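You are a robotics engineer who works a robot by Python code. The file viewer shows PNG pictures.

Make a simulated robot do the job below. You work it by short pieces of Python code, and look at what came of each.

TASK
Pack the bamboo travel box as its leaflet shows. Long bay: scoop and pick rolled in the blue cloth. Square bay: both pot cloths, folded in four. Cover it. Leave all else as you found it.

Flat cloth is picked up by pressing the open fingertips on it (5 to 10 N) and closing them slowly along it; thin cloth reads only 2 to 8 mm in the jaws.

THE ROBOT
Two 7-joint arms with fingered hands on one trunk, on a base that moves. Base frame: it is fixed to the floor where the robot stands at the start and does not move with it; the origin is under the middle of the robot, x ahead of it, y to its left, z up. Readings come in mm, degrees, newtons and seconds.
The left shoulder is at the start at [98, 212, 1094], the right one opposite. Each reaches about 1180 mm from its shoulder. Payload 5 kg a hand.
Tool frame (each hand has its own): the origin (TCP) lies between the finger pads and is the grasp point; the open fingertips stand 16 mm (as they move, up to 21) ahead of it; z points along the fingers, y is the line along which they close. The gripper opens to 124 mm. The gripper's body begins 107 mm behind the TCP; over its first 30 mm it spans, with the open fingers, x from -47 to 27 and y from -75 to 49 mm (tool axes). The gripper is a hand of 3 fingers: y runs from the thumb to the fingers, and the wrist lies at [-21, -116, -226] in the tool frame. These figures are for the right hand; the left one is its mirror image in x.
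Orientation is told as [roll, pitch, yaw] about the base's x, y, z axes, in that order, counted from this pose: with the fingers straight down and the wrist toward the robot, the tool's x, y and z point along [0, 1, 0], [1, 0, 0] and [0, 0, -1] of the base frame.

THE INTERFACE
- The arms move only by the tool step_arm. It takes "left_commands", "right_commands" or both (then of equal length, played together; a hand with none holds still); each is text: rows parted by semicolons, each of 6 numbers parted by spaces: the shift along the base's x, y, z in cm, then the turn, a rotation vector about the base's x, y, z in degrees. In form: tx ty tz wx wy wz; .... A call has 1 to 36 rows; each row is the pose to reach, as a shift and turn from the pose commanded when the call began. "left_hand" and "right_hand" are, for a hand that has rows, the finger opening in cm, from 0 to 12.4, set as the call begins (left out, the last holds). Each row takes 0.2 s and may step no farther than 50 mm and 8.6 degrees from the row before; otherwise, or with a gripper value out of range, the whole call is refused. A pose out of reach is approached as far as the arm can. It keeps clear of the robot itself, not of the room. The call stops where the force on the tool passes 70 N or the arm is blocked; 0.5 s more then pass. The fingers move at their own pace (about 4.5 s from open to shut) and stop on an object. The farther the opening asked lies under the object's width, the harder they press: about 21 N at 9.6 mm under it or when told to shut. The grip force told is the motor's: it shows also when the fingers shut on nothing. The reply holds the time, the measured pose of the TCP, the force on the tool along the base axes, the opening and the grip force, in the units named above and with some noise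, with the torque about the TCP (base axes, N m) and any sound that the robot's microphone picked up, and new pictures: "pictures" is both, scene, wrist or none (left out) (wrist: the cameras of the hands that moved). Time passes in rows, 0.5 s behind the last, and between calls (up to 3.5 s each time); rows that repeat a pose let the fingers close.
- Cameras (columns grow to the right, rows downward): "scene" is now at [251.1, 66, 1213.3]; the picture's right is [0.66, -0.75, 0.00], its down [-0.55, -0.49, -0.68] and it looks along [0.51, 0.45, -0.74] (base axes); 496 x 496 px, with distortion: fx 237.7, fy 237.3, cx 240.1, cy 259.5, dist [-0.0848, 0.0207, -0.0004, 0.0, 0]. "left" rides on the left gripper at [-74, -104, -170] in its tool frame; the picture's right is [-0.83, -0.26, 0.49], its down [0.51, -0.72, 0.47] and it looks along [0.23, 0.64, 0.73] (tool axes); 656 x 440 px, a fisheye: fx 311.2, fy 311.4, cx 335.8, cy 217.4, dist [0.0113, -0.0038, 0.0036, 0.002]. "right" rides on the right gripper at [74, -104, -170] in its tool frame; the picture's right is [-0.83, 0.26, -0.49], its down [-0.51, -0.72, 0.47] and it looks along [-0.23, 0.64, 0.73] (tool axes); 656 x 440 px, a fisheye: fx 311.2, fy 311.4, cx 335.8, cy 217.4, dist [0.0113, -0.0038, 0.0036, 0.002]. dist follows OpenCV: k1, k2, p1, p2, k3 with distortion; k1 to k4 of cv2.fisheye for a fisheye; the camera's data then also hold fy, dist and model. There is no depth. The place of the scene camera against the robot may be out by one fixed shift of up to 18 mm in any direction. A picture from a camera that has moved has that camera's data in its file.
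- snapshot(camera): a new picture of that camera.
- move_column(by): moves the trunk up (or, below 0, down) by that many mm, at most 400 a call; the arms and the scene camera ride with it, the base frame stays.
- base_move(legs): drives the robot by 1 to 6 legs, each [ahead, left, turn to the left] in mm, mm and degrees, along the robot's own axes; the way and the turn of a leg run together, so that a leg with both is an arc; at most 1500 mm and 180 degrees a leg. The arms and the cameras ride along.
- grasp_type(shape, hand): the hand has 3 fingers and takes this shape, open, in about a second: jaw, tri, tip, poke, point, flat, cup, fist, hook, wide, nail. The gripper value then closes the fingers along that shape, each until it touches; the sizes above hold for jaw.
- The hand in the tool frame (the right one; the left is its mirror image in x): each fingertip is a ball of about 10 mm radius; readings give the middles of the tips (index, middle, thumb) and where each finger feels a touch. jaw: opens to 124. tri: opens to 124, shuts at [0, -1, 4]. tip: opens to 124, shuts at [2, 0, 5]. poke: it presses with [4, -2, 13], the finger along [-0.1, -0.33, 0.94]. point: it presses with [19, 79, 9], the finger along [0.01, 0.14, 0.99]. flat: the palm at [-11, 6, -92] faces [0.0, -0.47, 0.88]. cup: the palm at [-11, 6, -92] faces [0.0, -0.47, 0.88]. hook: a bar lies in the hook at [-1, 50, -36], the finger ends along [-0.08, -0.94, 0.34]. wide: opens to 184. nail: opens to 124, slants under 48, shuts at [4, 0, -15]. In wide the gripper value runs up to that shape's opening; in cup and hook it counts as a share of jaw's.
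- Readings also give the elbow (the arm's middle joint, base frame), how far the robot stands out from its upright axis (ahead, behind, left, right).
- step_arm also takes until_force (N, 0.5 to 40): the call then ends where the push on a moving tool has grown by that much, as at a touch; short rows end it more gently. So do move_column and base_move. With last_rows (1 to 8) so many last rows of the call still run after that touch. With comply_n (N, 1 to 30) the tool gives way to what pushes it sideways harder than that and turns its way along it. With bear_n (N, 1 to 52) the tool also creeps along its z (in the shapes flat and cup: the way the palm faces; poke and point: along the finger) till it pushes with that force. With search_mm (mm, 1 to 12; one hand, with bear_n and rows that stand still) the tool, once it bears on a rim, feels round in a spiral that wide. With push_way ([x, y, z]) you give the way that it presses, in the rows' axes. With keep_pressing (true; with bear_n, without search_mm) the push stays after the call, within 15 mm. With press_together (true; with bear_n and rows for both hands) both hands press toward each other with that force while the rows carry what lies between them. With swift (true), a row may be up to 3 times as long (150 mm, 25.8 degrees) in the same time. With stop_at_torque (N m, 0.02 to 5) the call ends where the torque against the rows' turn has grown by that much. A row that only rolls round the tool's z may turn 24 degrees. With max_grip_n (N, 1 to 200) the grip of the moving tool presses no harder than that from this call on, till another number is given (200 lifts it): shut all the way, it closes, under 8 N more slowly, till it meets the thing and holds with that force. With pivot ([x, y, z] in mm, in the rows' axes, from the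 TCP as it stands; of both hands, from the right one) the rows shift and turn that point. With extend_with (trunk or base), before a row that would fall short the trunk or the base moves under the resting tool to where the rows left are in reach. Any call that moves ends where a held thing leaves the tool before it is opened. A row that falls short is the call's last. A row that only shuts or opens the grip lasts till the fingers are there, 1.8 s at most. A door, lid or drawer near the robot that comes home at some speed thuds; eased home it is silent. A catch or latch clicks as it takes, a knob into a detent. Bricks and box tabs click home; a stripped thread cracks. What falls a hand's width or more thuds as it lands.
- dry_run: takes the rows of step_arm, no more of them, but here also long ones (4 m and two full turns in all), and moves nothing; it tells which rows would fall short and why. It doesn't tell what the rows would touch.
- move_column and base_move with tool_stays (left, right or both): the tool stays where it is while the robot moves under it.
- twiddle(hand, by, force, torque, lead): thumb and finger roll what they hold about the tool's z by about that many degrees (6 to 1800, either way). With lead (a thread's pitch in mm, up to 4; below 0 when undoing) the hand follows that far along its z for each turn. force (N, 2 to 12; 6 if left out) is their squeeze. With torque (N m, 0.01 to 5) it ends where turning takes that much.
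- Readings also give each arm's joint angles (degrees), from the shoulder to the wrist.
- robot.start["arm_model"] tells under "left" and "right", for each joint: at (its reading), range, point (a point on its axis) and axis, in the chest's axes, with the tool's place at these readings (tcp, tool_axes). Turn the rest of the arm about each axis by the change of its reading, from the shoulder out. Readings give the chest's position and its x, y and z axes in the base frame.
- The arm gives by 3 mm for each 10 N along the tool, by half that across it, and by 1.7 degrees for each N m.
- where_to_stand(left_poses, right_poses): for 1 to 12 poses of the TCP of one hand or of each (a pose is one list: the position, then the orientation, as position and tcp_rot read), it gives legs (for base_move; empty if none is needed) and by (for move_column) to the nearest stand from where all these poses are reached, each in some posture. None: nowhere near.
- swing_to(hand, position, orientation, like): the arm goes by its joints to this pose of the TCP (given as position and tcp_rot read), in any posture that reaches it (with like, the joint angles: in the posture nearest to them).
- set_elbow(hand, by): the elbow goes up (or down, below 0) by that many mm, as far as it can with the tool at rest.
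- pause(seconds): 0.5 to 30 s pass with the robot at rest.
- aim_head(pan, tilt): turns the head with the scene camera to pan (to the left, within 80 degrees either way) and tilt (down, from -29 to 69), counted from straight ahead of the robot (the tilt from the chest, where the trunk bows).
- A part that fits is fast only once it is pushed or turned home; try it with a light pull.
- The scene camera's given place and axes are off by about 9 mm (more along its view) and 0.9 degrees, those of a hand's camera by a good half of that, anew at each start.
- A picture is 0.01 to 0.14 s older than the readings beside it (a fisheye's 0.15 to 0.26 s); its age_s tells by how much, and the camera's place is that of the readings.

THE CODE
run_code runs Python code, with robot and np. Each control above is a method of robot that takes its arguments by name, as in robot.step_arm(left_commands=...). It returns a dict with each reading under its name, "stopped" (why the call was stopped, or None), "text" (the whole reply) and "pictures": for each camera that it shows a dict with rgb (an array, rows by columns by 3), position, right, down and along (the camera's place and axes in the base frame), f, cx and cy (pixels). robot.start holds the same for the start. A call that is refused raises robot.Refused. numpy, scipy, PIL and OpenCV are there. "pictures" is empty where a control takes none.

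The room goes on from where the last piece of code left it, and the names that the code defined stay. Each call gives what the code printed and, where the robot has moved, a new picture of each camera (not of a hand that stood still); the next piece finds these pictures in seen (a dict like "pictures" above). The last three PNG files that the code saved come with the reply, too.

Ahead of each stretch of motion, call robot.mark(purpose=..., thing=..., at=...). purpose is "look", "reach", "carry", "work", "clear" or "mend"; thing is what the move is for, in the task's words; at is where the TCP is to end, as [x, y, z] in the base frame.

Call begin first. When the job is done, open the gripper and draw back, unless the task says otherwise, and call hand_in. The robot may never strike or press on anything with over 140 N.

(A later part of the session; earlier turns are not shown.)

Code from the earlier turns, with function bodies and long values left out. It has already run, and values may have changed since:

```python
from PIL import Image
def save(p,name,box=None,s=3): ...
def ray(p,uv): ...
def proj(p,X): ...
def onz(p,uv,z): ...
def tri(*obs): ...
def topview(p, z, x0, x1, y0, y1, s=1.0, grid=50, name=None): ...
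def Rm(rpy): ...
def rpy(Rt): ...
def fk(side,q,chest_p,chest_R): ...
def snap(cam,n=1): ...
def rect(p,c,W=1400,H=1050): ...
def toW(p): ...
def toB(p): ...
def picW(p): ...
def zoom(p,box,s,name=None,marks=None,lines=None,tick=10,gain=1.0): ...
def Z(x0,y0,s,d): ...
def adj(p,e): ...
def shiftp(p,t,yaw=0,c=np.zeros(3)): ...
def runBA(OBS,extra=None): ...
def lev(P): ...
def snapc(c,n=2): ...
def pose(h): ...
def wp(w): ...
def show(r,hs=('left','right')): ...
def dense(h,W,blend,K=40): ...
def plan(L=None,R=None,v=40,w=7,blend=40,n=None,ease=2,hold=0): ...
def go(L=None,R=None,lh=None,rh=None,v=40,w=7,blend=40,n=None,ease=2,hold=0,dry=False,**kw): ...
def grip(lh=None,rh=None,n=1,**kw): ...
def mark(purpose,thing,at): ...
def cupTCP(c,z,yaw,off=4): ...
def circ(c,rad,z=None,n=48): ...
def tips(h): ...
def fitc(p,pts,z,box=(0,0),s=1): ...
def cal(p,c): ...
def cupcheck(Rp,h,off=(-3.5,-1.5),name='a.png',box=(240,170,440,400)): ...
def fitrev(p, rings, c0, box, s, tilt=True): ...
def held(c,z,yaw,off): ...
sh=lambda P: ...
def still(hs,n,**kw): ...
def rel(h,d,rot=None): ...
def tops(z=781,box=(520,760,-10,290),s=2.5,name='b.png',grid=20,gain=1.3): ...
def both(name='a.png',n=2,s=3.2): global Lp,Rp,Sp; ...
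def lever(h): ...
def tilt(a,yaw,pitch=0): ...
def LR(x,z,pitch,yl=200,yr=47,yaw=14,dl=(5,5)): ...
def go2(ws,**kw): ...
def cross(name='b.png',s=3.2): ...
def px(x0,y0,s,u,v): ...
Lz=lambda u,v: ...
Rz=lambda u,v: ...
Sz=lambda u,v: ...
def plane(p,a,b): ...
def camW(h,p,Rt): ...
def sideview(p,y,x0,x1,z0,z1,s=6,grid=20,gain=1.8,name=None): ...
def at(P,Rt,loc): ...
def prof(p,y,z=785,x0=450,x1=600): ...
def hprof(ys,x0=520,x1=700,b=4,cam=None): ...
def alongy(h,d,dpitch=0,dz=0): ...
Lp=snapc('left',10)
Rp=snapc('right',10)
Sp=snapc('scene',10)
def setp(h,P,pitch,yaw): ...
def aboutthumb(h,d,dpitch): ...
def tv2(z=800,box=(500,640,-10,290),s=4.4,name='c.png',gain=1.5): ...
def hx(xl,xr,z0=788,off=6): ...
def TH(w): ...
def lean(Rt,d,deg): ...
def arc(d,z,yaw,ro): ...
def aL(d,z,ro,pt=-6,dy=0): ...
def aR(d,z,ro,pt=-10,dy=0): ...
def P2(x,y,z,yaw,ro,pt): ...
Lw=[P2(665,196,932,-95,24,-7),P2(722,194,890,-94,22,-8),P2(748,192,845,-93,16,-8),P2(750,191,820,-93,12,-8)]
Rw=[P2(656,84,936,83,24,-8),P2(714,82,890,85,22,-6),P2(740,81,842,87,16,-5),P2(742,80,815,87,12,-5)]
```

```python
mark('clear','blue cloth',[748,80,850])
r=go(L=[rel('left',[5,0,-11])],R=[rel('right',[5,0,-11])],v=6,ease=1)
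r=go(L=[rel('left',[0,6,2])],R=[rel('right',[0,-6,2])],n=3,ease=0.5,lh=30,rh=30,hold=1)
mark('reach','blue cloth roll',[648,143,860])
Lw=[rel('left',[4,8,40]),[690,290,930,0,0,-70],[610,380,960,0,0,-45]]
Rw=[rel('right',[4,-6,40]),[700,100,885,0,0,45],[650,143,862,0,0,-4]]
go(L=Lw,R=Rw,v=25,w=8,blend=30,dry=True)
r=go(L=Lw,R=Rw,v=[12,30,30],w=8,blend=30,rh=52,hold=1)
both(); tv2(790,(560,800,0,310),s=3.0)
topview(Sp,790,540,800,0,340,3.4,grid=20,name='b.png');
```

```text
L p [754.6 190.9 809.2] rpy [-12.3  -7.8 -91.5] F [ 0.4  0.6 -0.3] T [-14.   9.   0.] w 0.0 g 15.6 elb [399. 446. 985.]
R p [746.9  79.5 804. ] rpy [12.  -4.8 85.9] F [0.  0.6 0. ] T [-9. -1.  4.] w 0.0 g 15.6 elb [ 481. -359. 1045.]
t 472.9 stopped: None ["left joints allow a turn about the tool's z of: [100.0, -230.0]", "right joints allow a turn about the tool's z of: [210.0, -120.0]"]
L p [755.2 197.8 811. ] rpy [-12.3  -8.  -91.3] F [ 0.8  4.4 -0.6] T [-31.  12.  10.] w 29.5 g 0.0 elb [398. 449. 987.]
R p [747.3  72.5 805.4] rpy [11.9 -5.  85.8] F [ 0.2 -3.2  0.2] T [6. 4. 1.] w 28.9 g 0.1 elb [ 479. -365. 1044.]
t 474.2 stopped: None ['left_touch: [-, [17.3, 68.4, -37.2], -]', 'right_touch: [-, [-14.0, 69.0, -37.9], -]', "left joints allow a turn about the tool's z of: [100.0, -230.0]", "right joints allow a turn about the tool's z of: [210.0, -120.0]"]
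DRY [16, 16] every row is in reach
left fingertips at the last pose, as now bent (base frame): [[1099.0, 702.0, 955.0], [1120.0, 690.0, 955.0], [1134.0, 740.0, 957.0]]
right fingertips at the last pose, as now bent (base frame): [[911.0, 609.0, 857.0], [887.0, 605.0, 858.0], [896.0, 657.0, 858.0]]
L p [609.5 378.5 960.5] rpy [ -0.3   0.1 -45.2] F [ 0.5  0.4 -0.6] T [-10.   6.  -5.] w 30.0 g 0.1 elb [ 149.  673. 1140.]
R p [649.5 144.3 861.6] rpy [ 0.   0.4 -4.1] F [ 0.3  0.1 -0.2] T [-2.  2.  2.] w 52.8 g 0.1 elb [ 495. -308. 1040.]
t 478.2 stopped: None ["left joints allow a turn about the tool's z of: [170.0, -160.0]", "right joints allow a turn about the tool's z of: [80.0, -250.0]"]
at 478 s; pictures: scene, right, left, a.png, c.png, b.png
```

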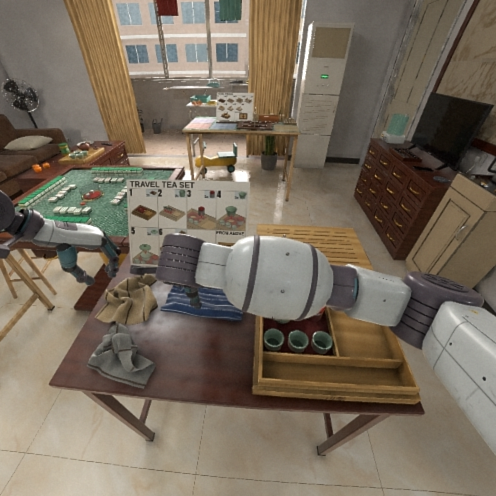

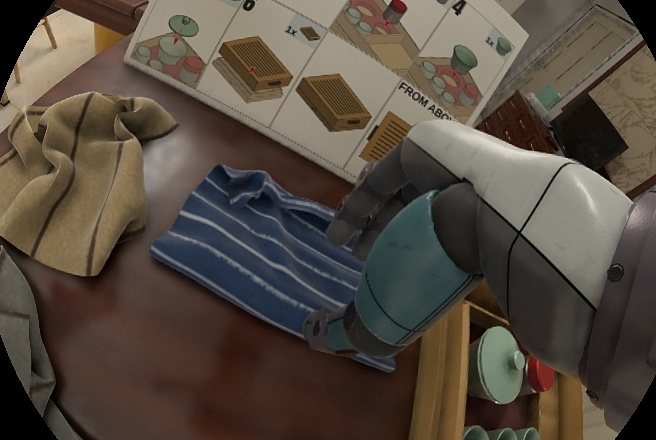

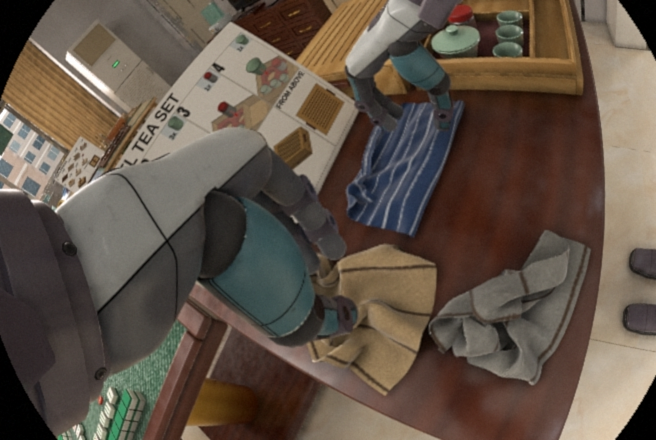

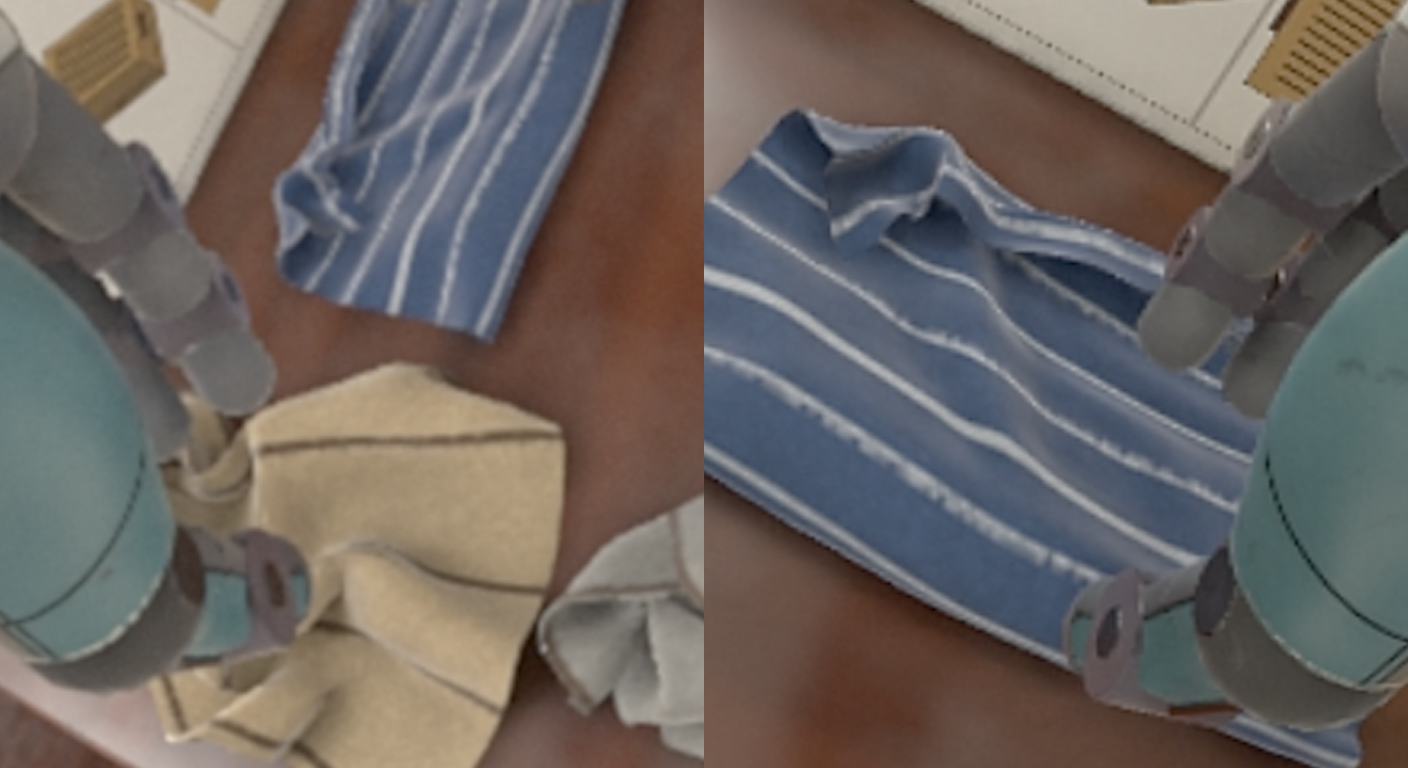

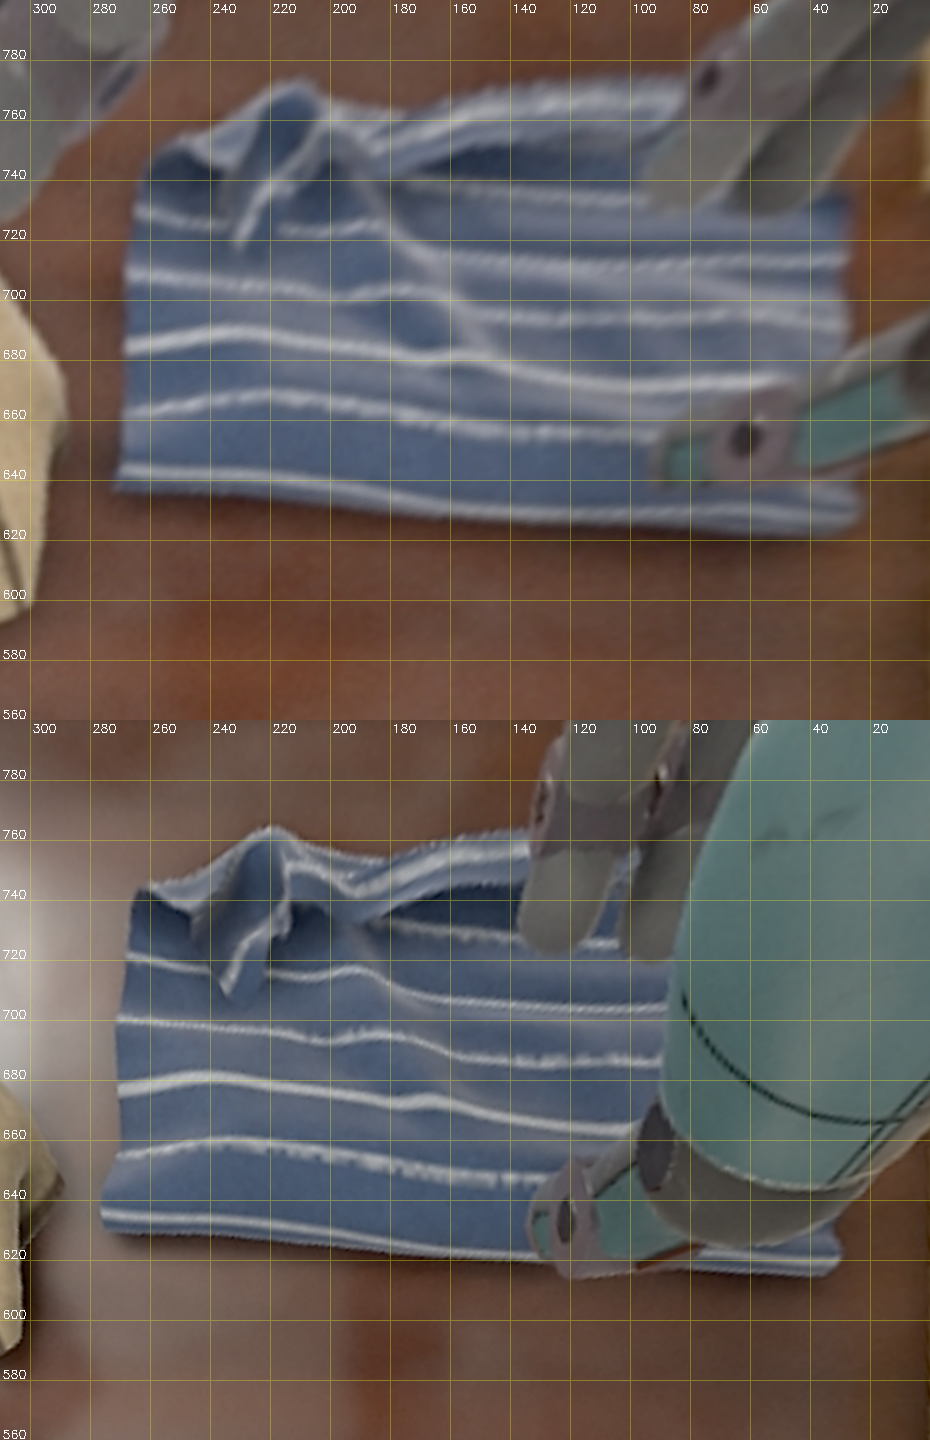

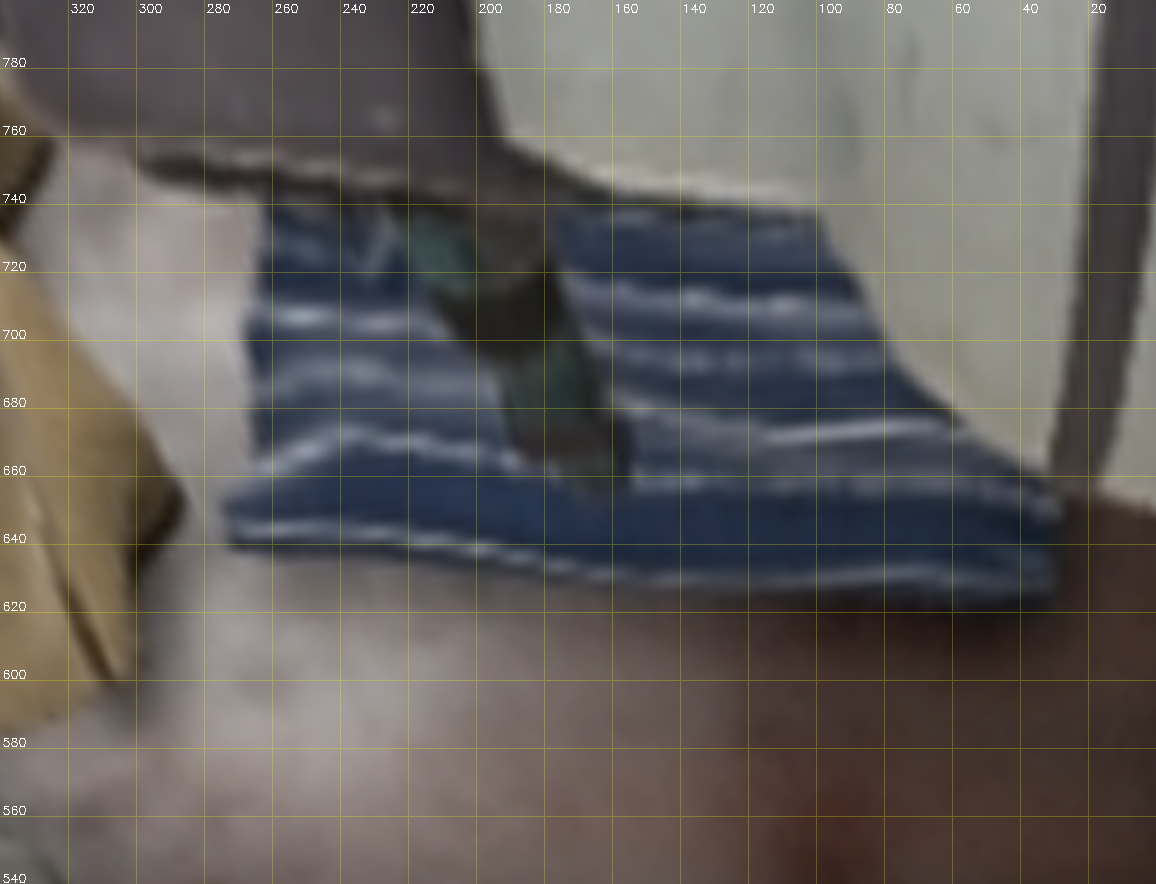

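```python
mark('reach','blue cloth roll',[636,148,796])
r=go(R=[[644,148,820,0,0.8,-4],[644,148,797.5,0,0.8,-4]],v=14,blend=5,rh=49)
r=still(('right',),5,bear_n=7); lever('right'); print(tips('right'))
r=go(R=[alongy('right',-10,0)],n=8,ease=0.5,hold=4,bear_n=7,rh=0,max_grip_n=14); print(tips('right'))
both()
```

```text
R p [644.2 148.  798.5] rpy [ 0.3  0.9 -3.9] F [0.3 0.  0.2] T [-2.  6.  4.] w 49.8 g 0.1 elb [ 479. -307. 1010.]
t 479.8 stopped: None ["right joints allow a turn about the tool's z of: [80.0, -250.0]"]
R p [644.9 147.6 796. ] rpy [ 0.4  0.3 -4. ] F [-0.1 -0.3  7.7] T [ -8. -23.  -1.] w 48.4 g 0.1 elb [ 478. -306. 1008.]
t 481.3 stopped: None ["right joints allow a turn about the tool's z of: [80.0, -250.0]"]
right Ftool [-0.2 -0.1 -7.7] load centre y_t 30.5
[[678.4 152.5 791.2]
 [677.9 129.6 791.4]
 [609.3 150.  792.9]]
R p [634.2 148.8 796.3] rpy [ 0.3  0.7 -3.9] F [ 0.  -0.3  5.7] T [-8. -3. -1.] w 16.6 g 14.3 elb [ 476. -306. 1004.]
t 483.9 stopped: None ['right_touch: [[9.2, 8.7, 3.7], [-15.9, 8.2, 4.9], [-0.2, -13.4, -4.5]]', "right joints allow a turn about the tool's z of: [80.0, -250.0]"]
[[652.6 156.6 791.2]
 [649.9 132.8 791.1]
 [615.1 150.2 793.3]]
at 484 s; pictures: scene, right, a.png
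```

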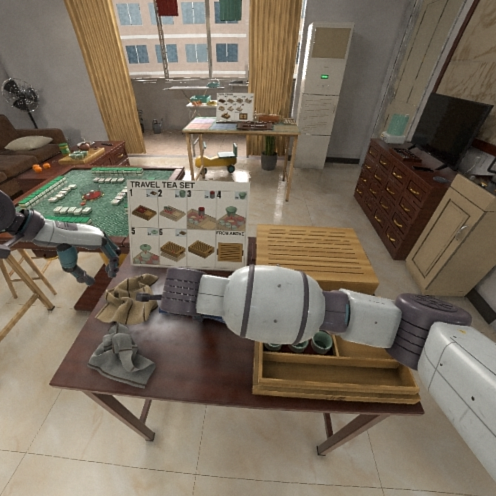

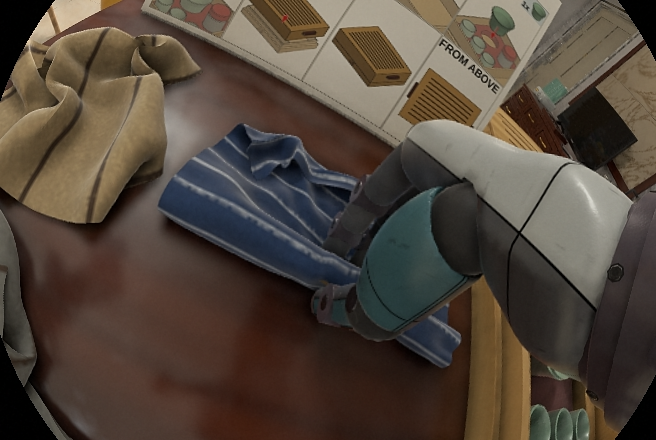

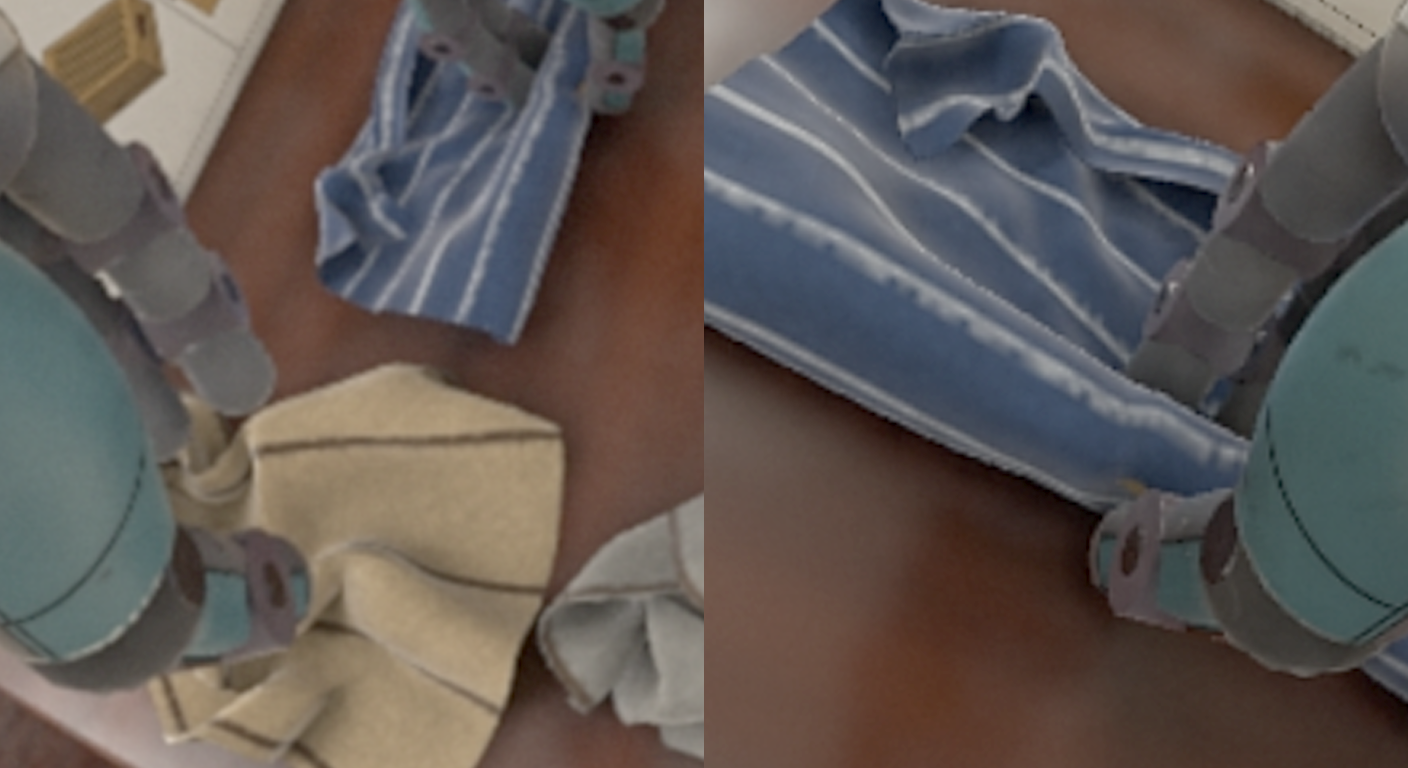

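```python
mark('carry','blue cloth roll',[634,148,835])
r=go(R=[rel('right',[0,0,40])],v=6,ease=1.5,hold=2); print(tips('right'))
both(); Image.fromarray(zoom(Lp,(320,60,500,260),6,tick=0,gain=1.6)).save('b.png')
```

```text
R p [633.7 148.3 833.1] rpy [ 0.3  0.9 -4. ] F [ 0.5  0.3 -0.3] T [-4.  7.  1.] w 13.3 g 14.3 elb [ 484. -306. 1020.]
t 486.6 stopped: None ['right_touch: [[8.5, 6.9, -2.1], -, [0.7, -1.3, -4.9]]', "right joints allow a turn about the tool's z of: [80.0, -250.0]"]
[[647.9 156.6 829.2]
 [645.5 131.6 828.7]
 [623.  148.  832. ]]
at 487 s; pictures: scene, right, a.png, b.png
```

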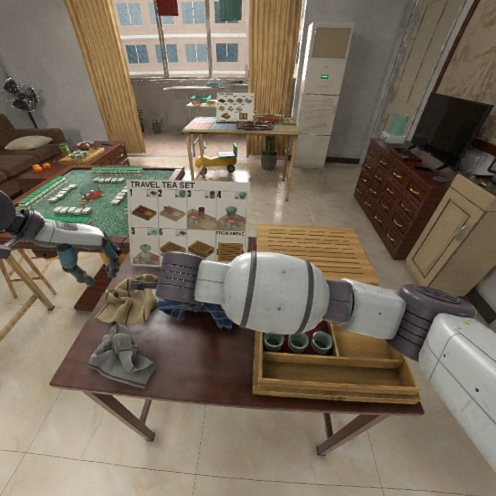

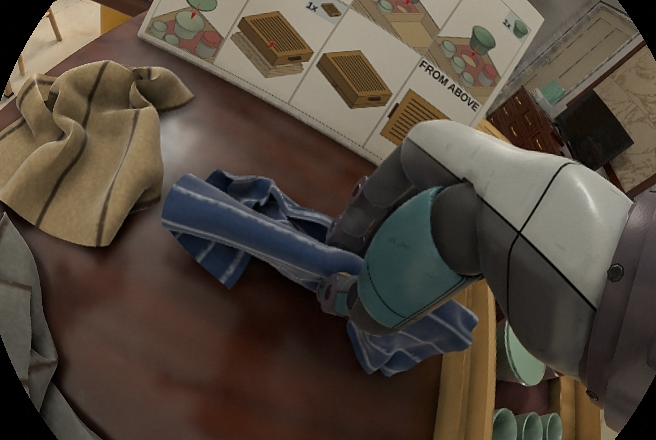

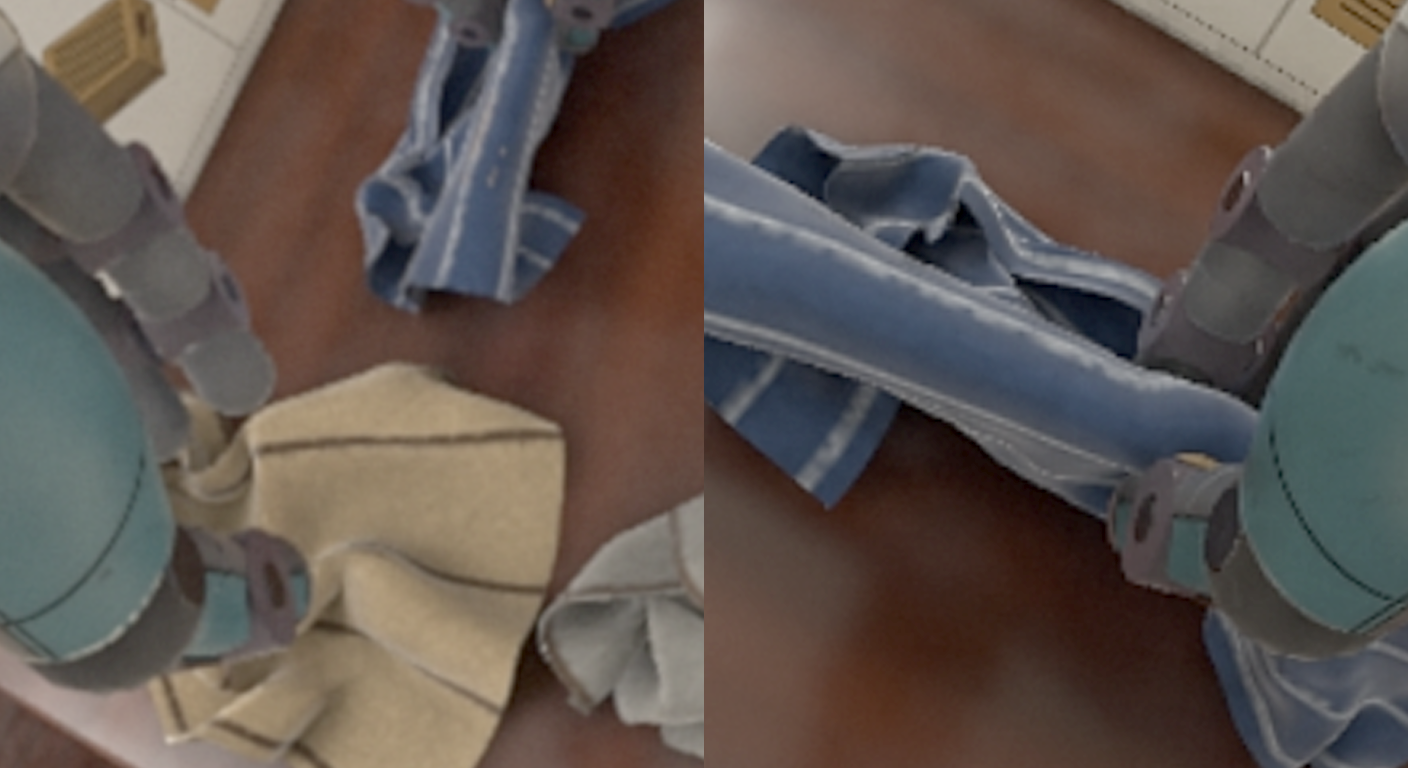

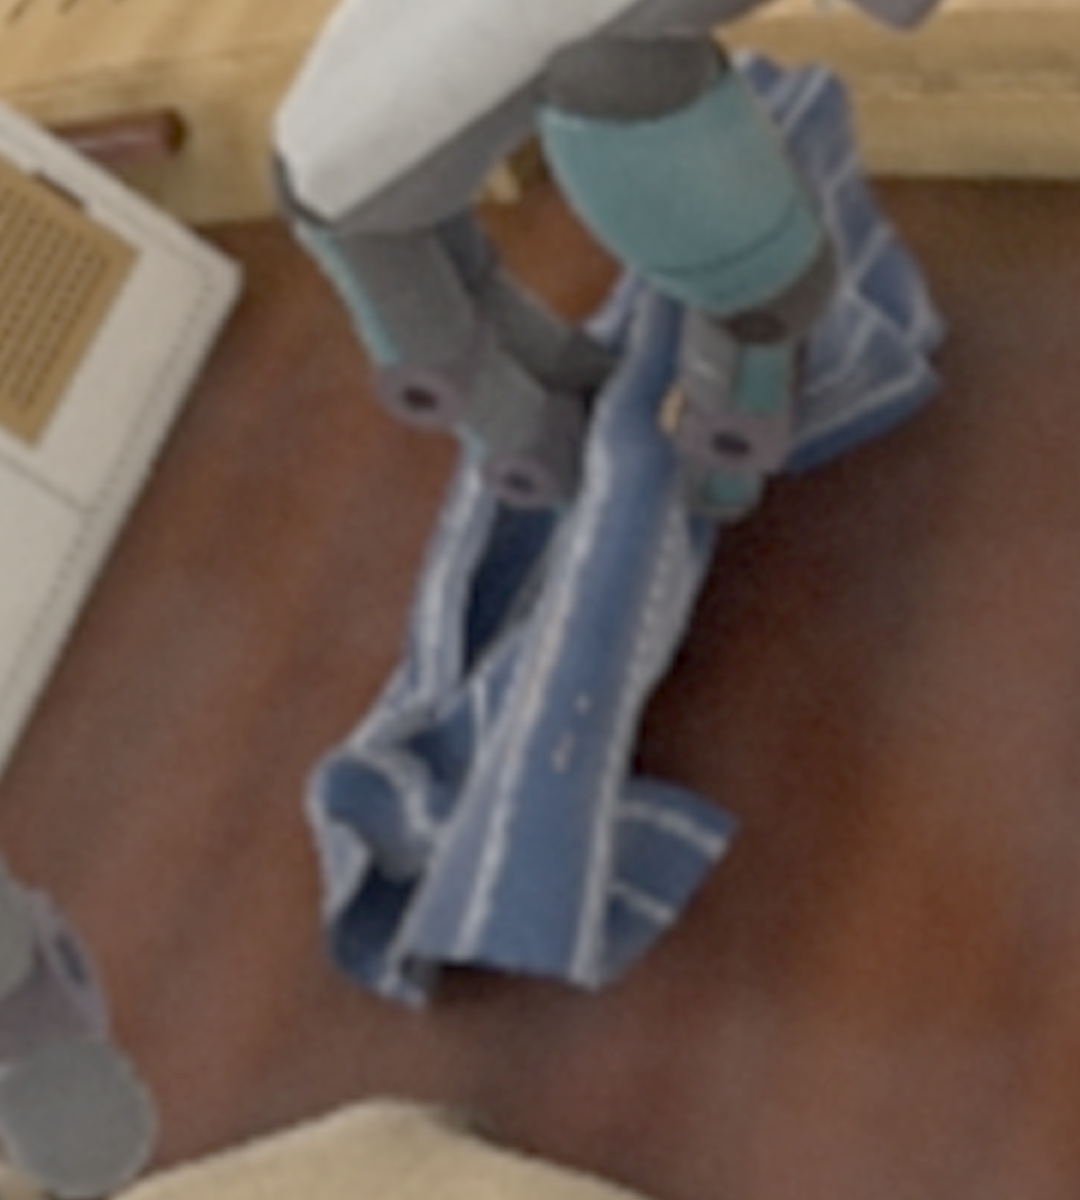

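```python
Rp=snapc('right',4); Sp=snapc('scene',4); Lp=snapc('left',4)
Image.fromarray(zoom(Rp,(140,140,500,400),3.8,tick=0,gain=1.9)).save('a.png')
Image.fromarray(zoom(Sp,(145,285,255,345),12,tick=0,gain=1.9)).save('b.png')
print(Rp['position'],Lp['position'])
```

```text
[ 532.8  226.6 1005.9] [ 481.7  403.5 1132.6]
at 487 s; pictures: a.png, b.png
```

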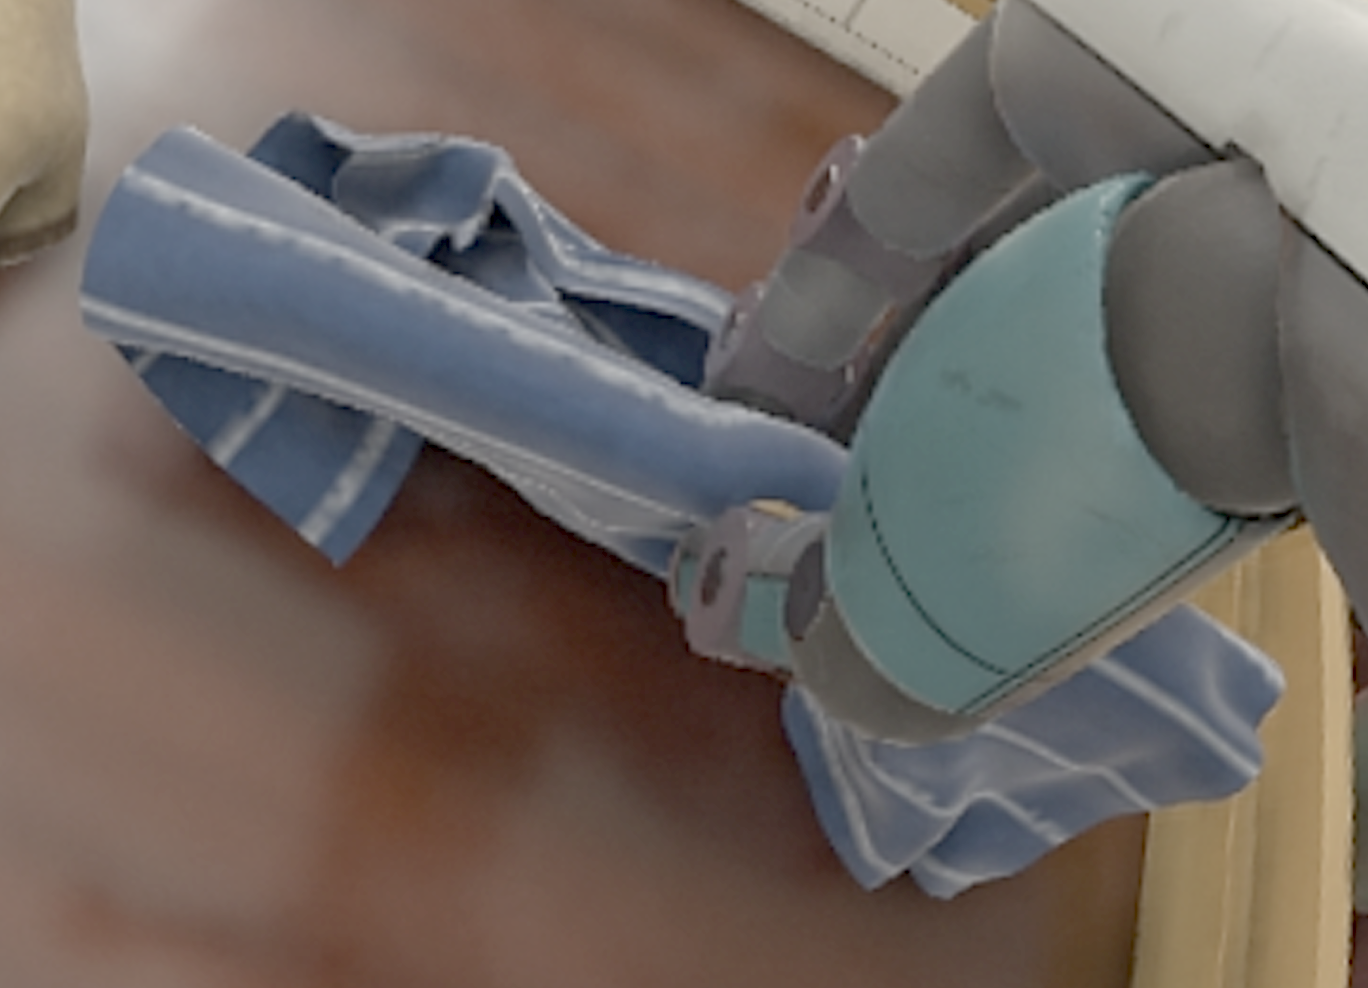

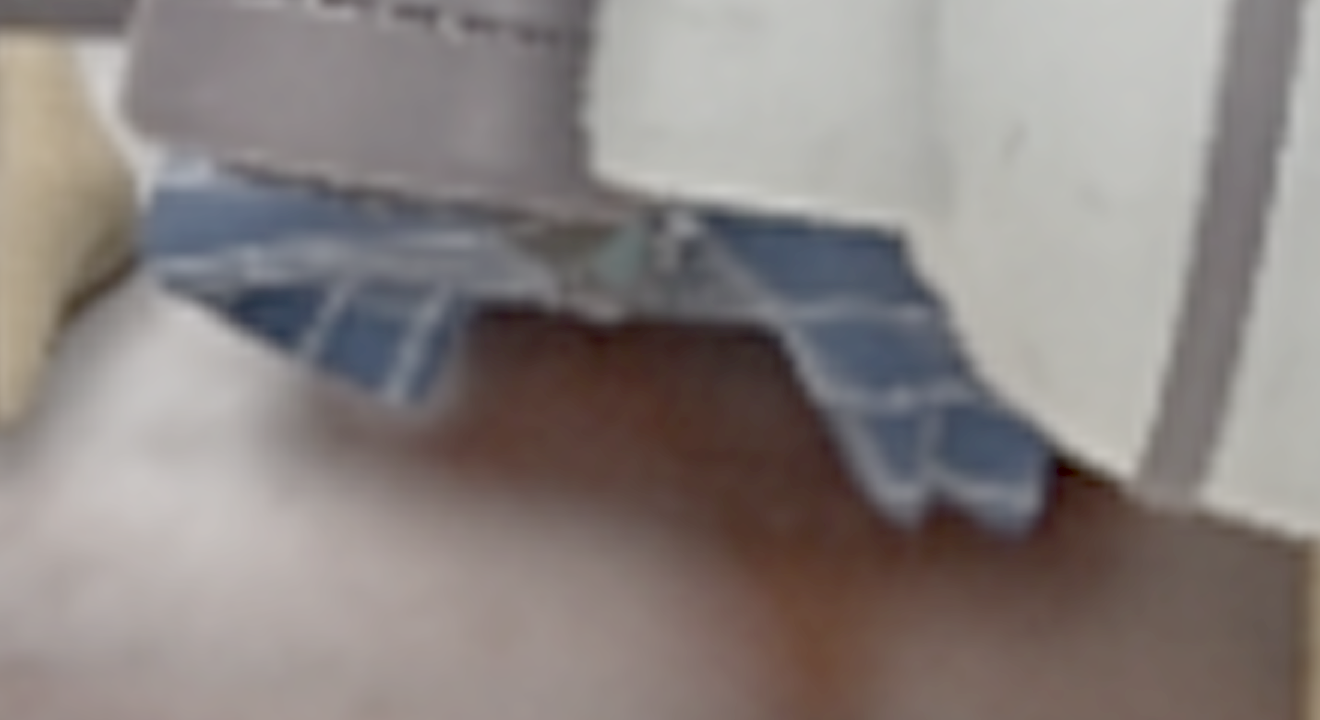

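```python
mark('carry','blue cloth roll',[634,148,953])
r=robot.move_column(by=115); show(r)
print([l for l in r['text'].split('\n') if 'trunk' in l or 'chest' in l])
both(); Image.fromarray(zoom(Rp,(100,120,520,440),3.2,tick=0,gain=1.7)).save('a.png')
Image.fromarray(zoom(Lp,(300,60,520,280),5,tick=0,gain=1.7)).save('b.png')
Rw=[[520,110,960,0,10,-2],[405,-40,950,0,24,0],[398,-195,935,0,25,0]]
go(R=Rw,v=25,blend=80,dry=True)
```

```text
L p [ 610.3  379.4 1074. ] rpy [ -0.5   0.2 -45.2] F [ 0.4  0.9 -0.2] T [-19.   4.  -3.] w 30.0 g 0.0 elb [ 145.  642. 1205.]
R p [635.4 149.  947.8] rpy [ 0.4  0.8 -3.9] F [0.6 0.3 0.1] T [-4.  5.  1.] w 6.1 g 10.1 elb [ 335. -234. 1014.]
t 489.1 stopped: None ['right_touch: [-, -, [3.6, -9.9, -24.6]]']
['trunk travel left (down, up): [-552.0, 11.0]', 'chest position: [623.4, 1243.3, 1373.0]', 'chest axes: [[0.2017, -0.9655, -0.165], [0.9789, 0.2045, -0.0004], [0.0341, -0.1615, 0.9863]]']
DRY [21] every row is in reach
right fingertips at the last pose, as now bent (base frame): [[524.0, 803.0, 926.0], [500.0, 801.0, 929.0], [513.0, 819.0, 936.0]]
at 492 s; pictures: scene, right, left, a.png, b.png
```

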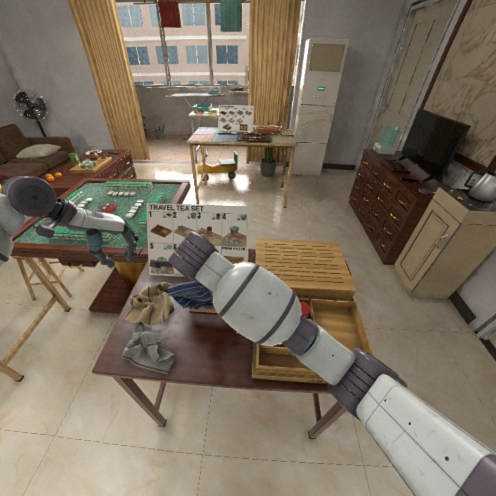

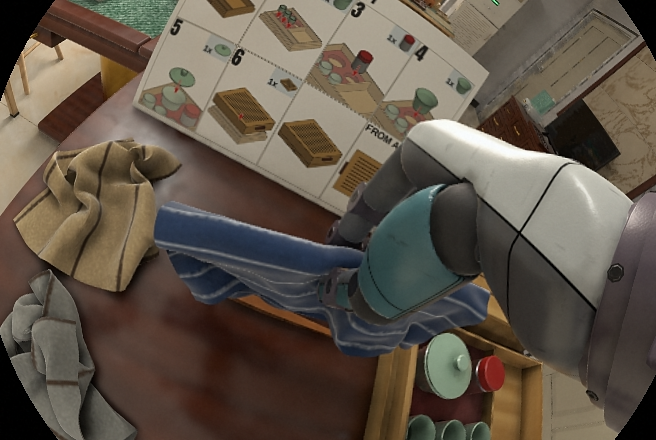

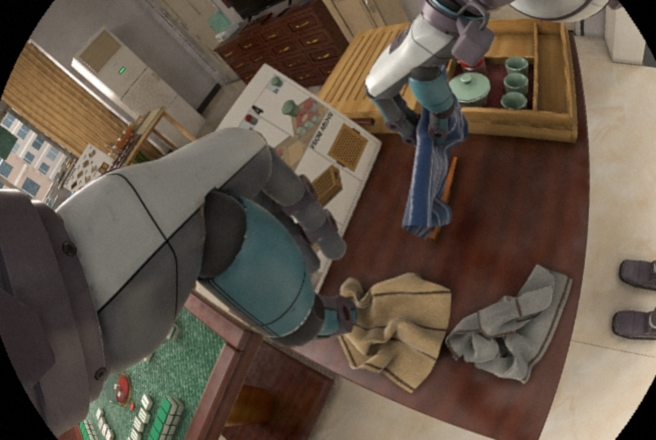

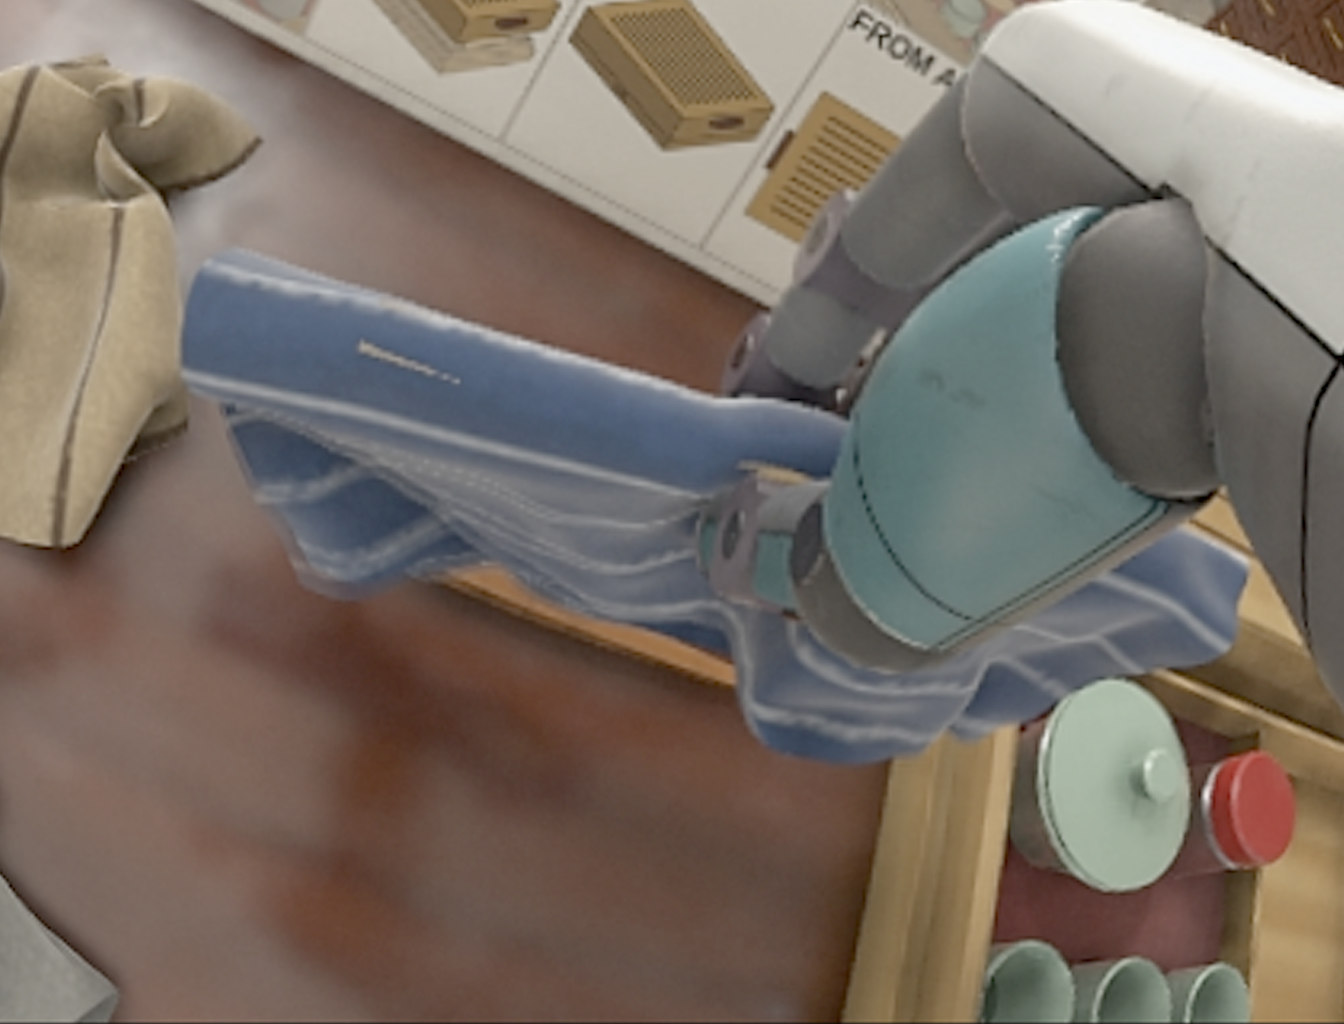

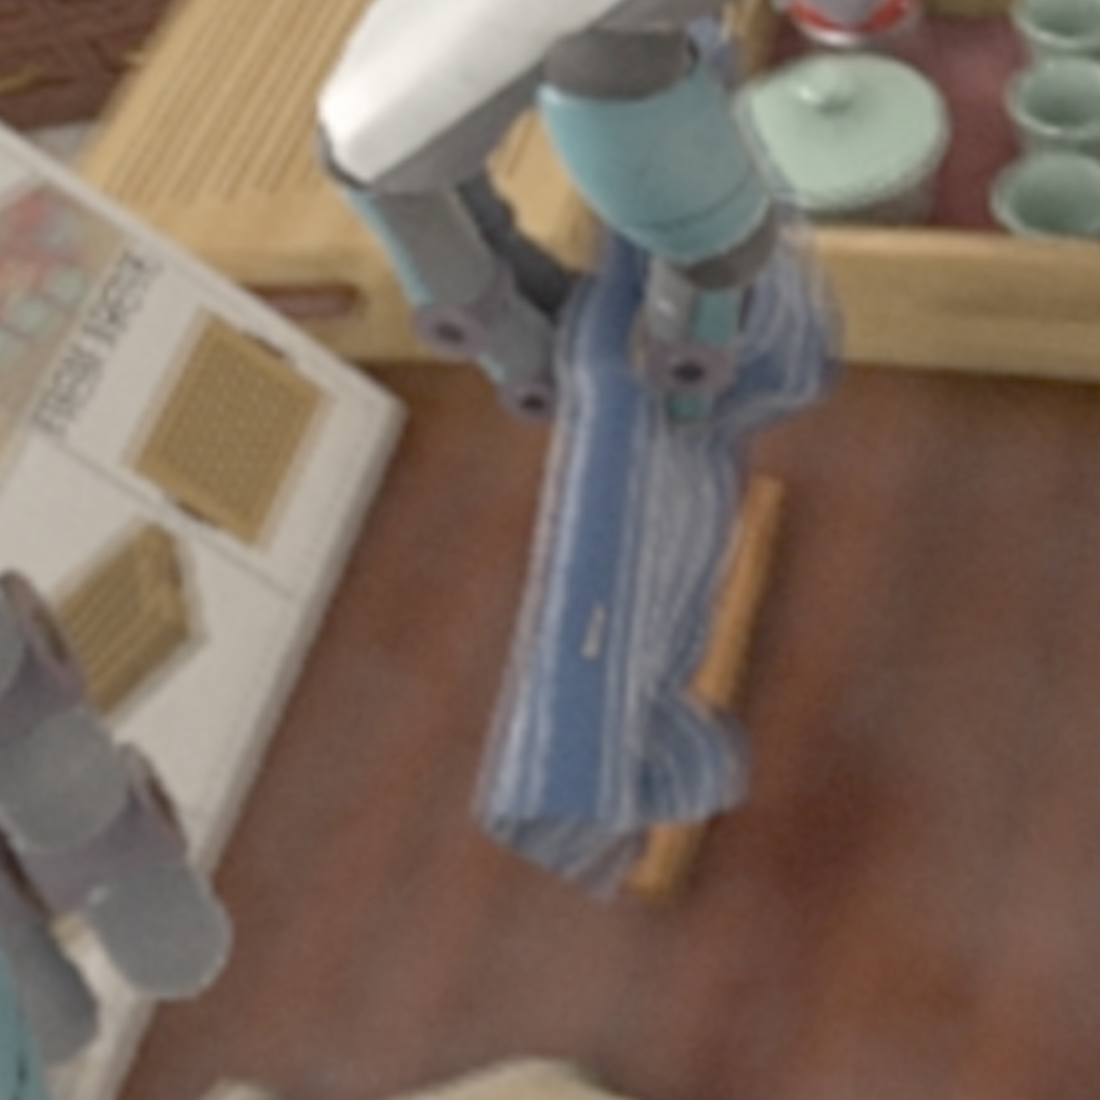

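```python
both(n=3)
Image.fromarray(zoom(Lp,(340,70,520,260),6,tick=10,gain=1.7)).save('a.png')
Image.fromarray(zoom(Rp,(140,170,500,380),3.8,tick=10,gain=1.7)).save('b.png')
tv2(790,(560,720,0,310),s=3.4)
print(Lp['position'],Rp['position'],tips('right'))
```

```text
[ 481.9  403.7 1247.4] [ 532.3  226.8 1120.4] [[647.4 157.7 943.3]
 [643.9 133.2 943.5]
 [627.5 151.4 945.2]]
at 492 s; pictures: a.png, b.png, c.png
```

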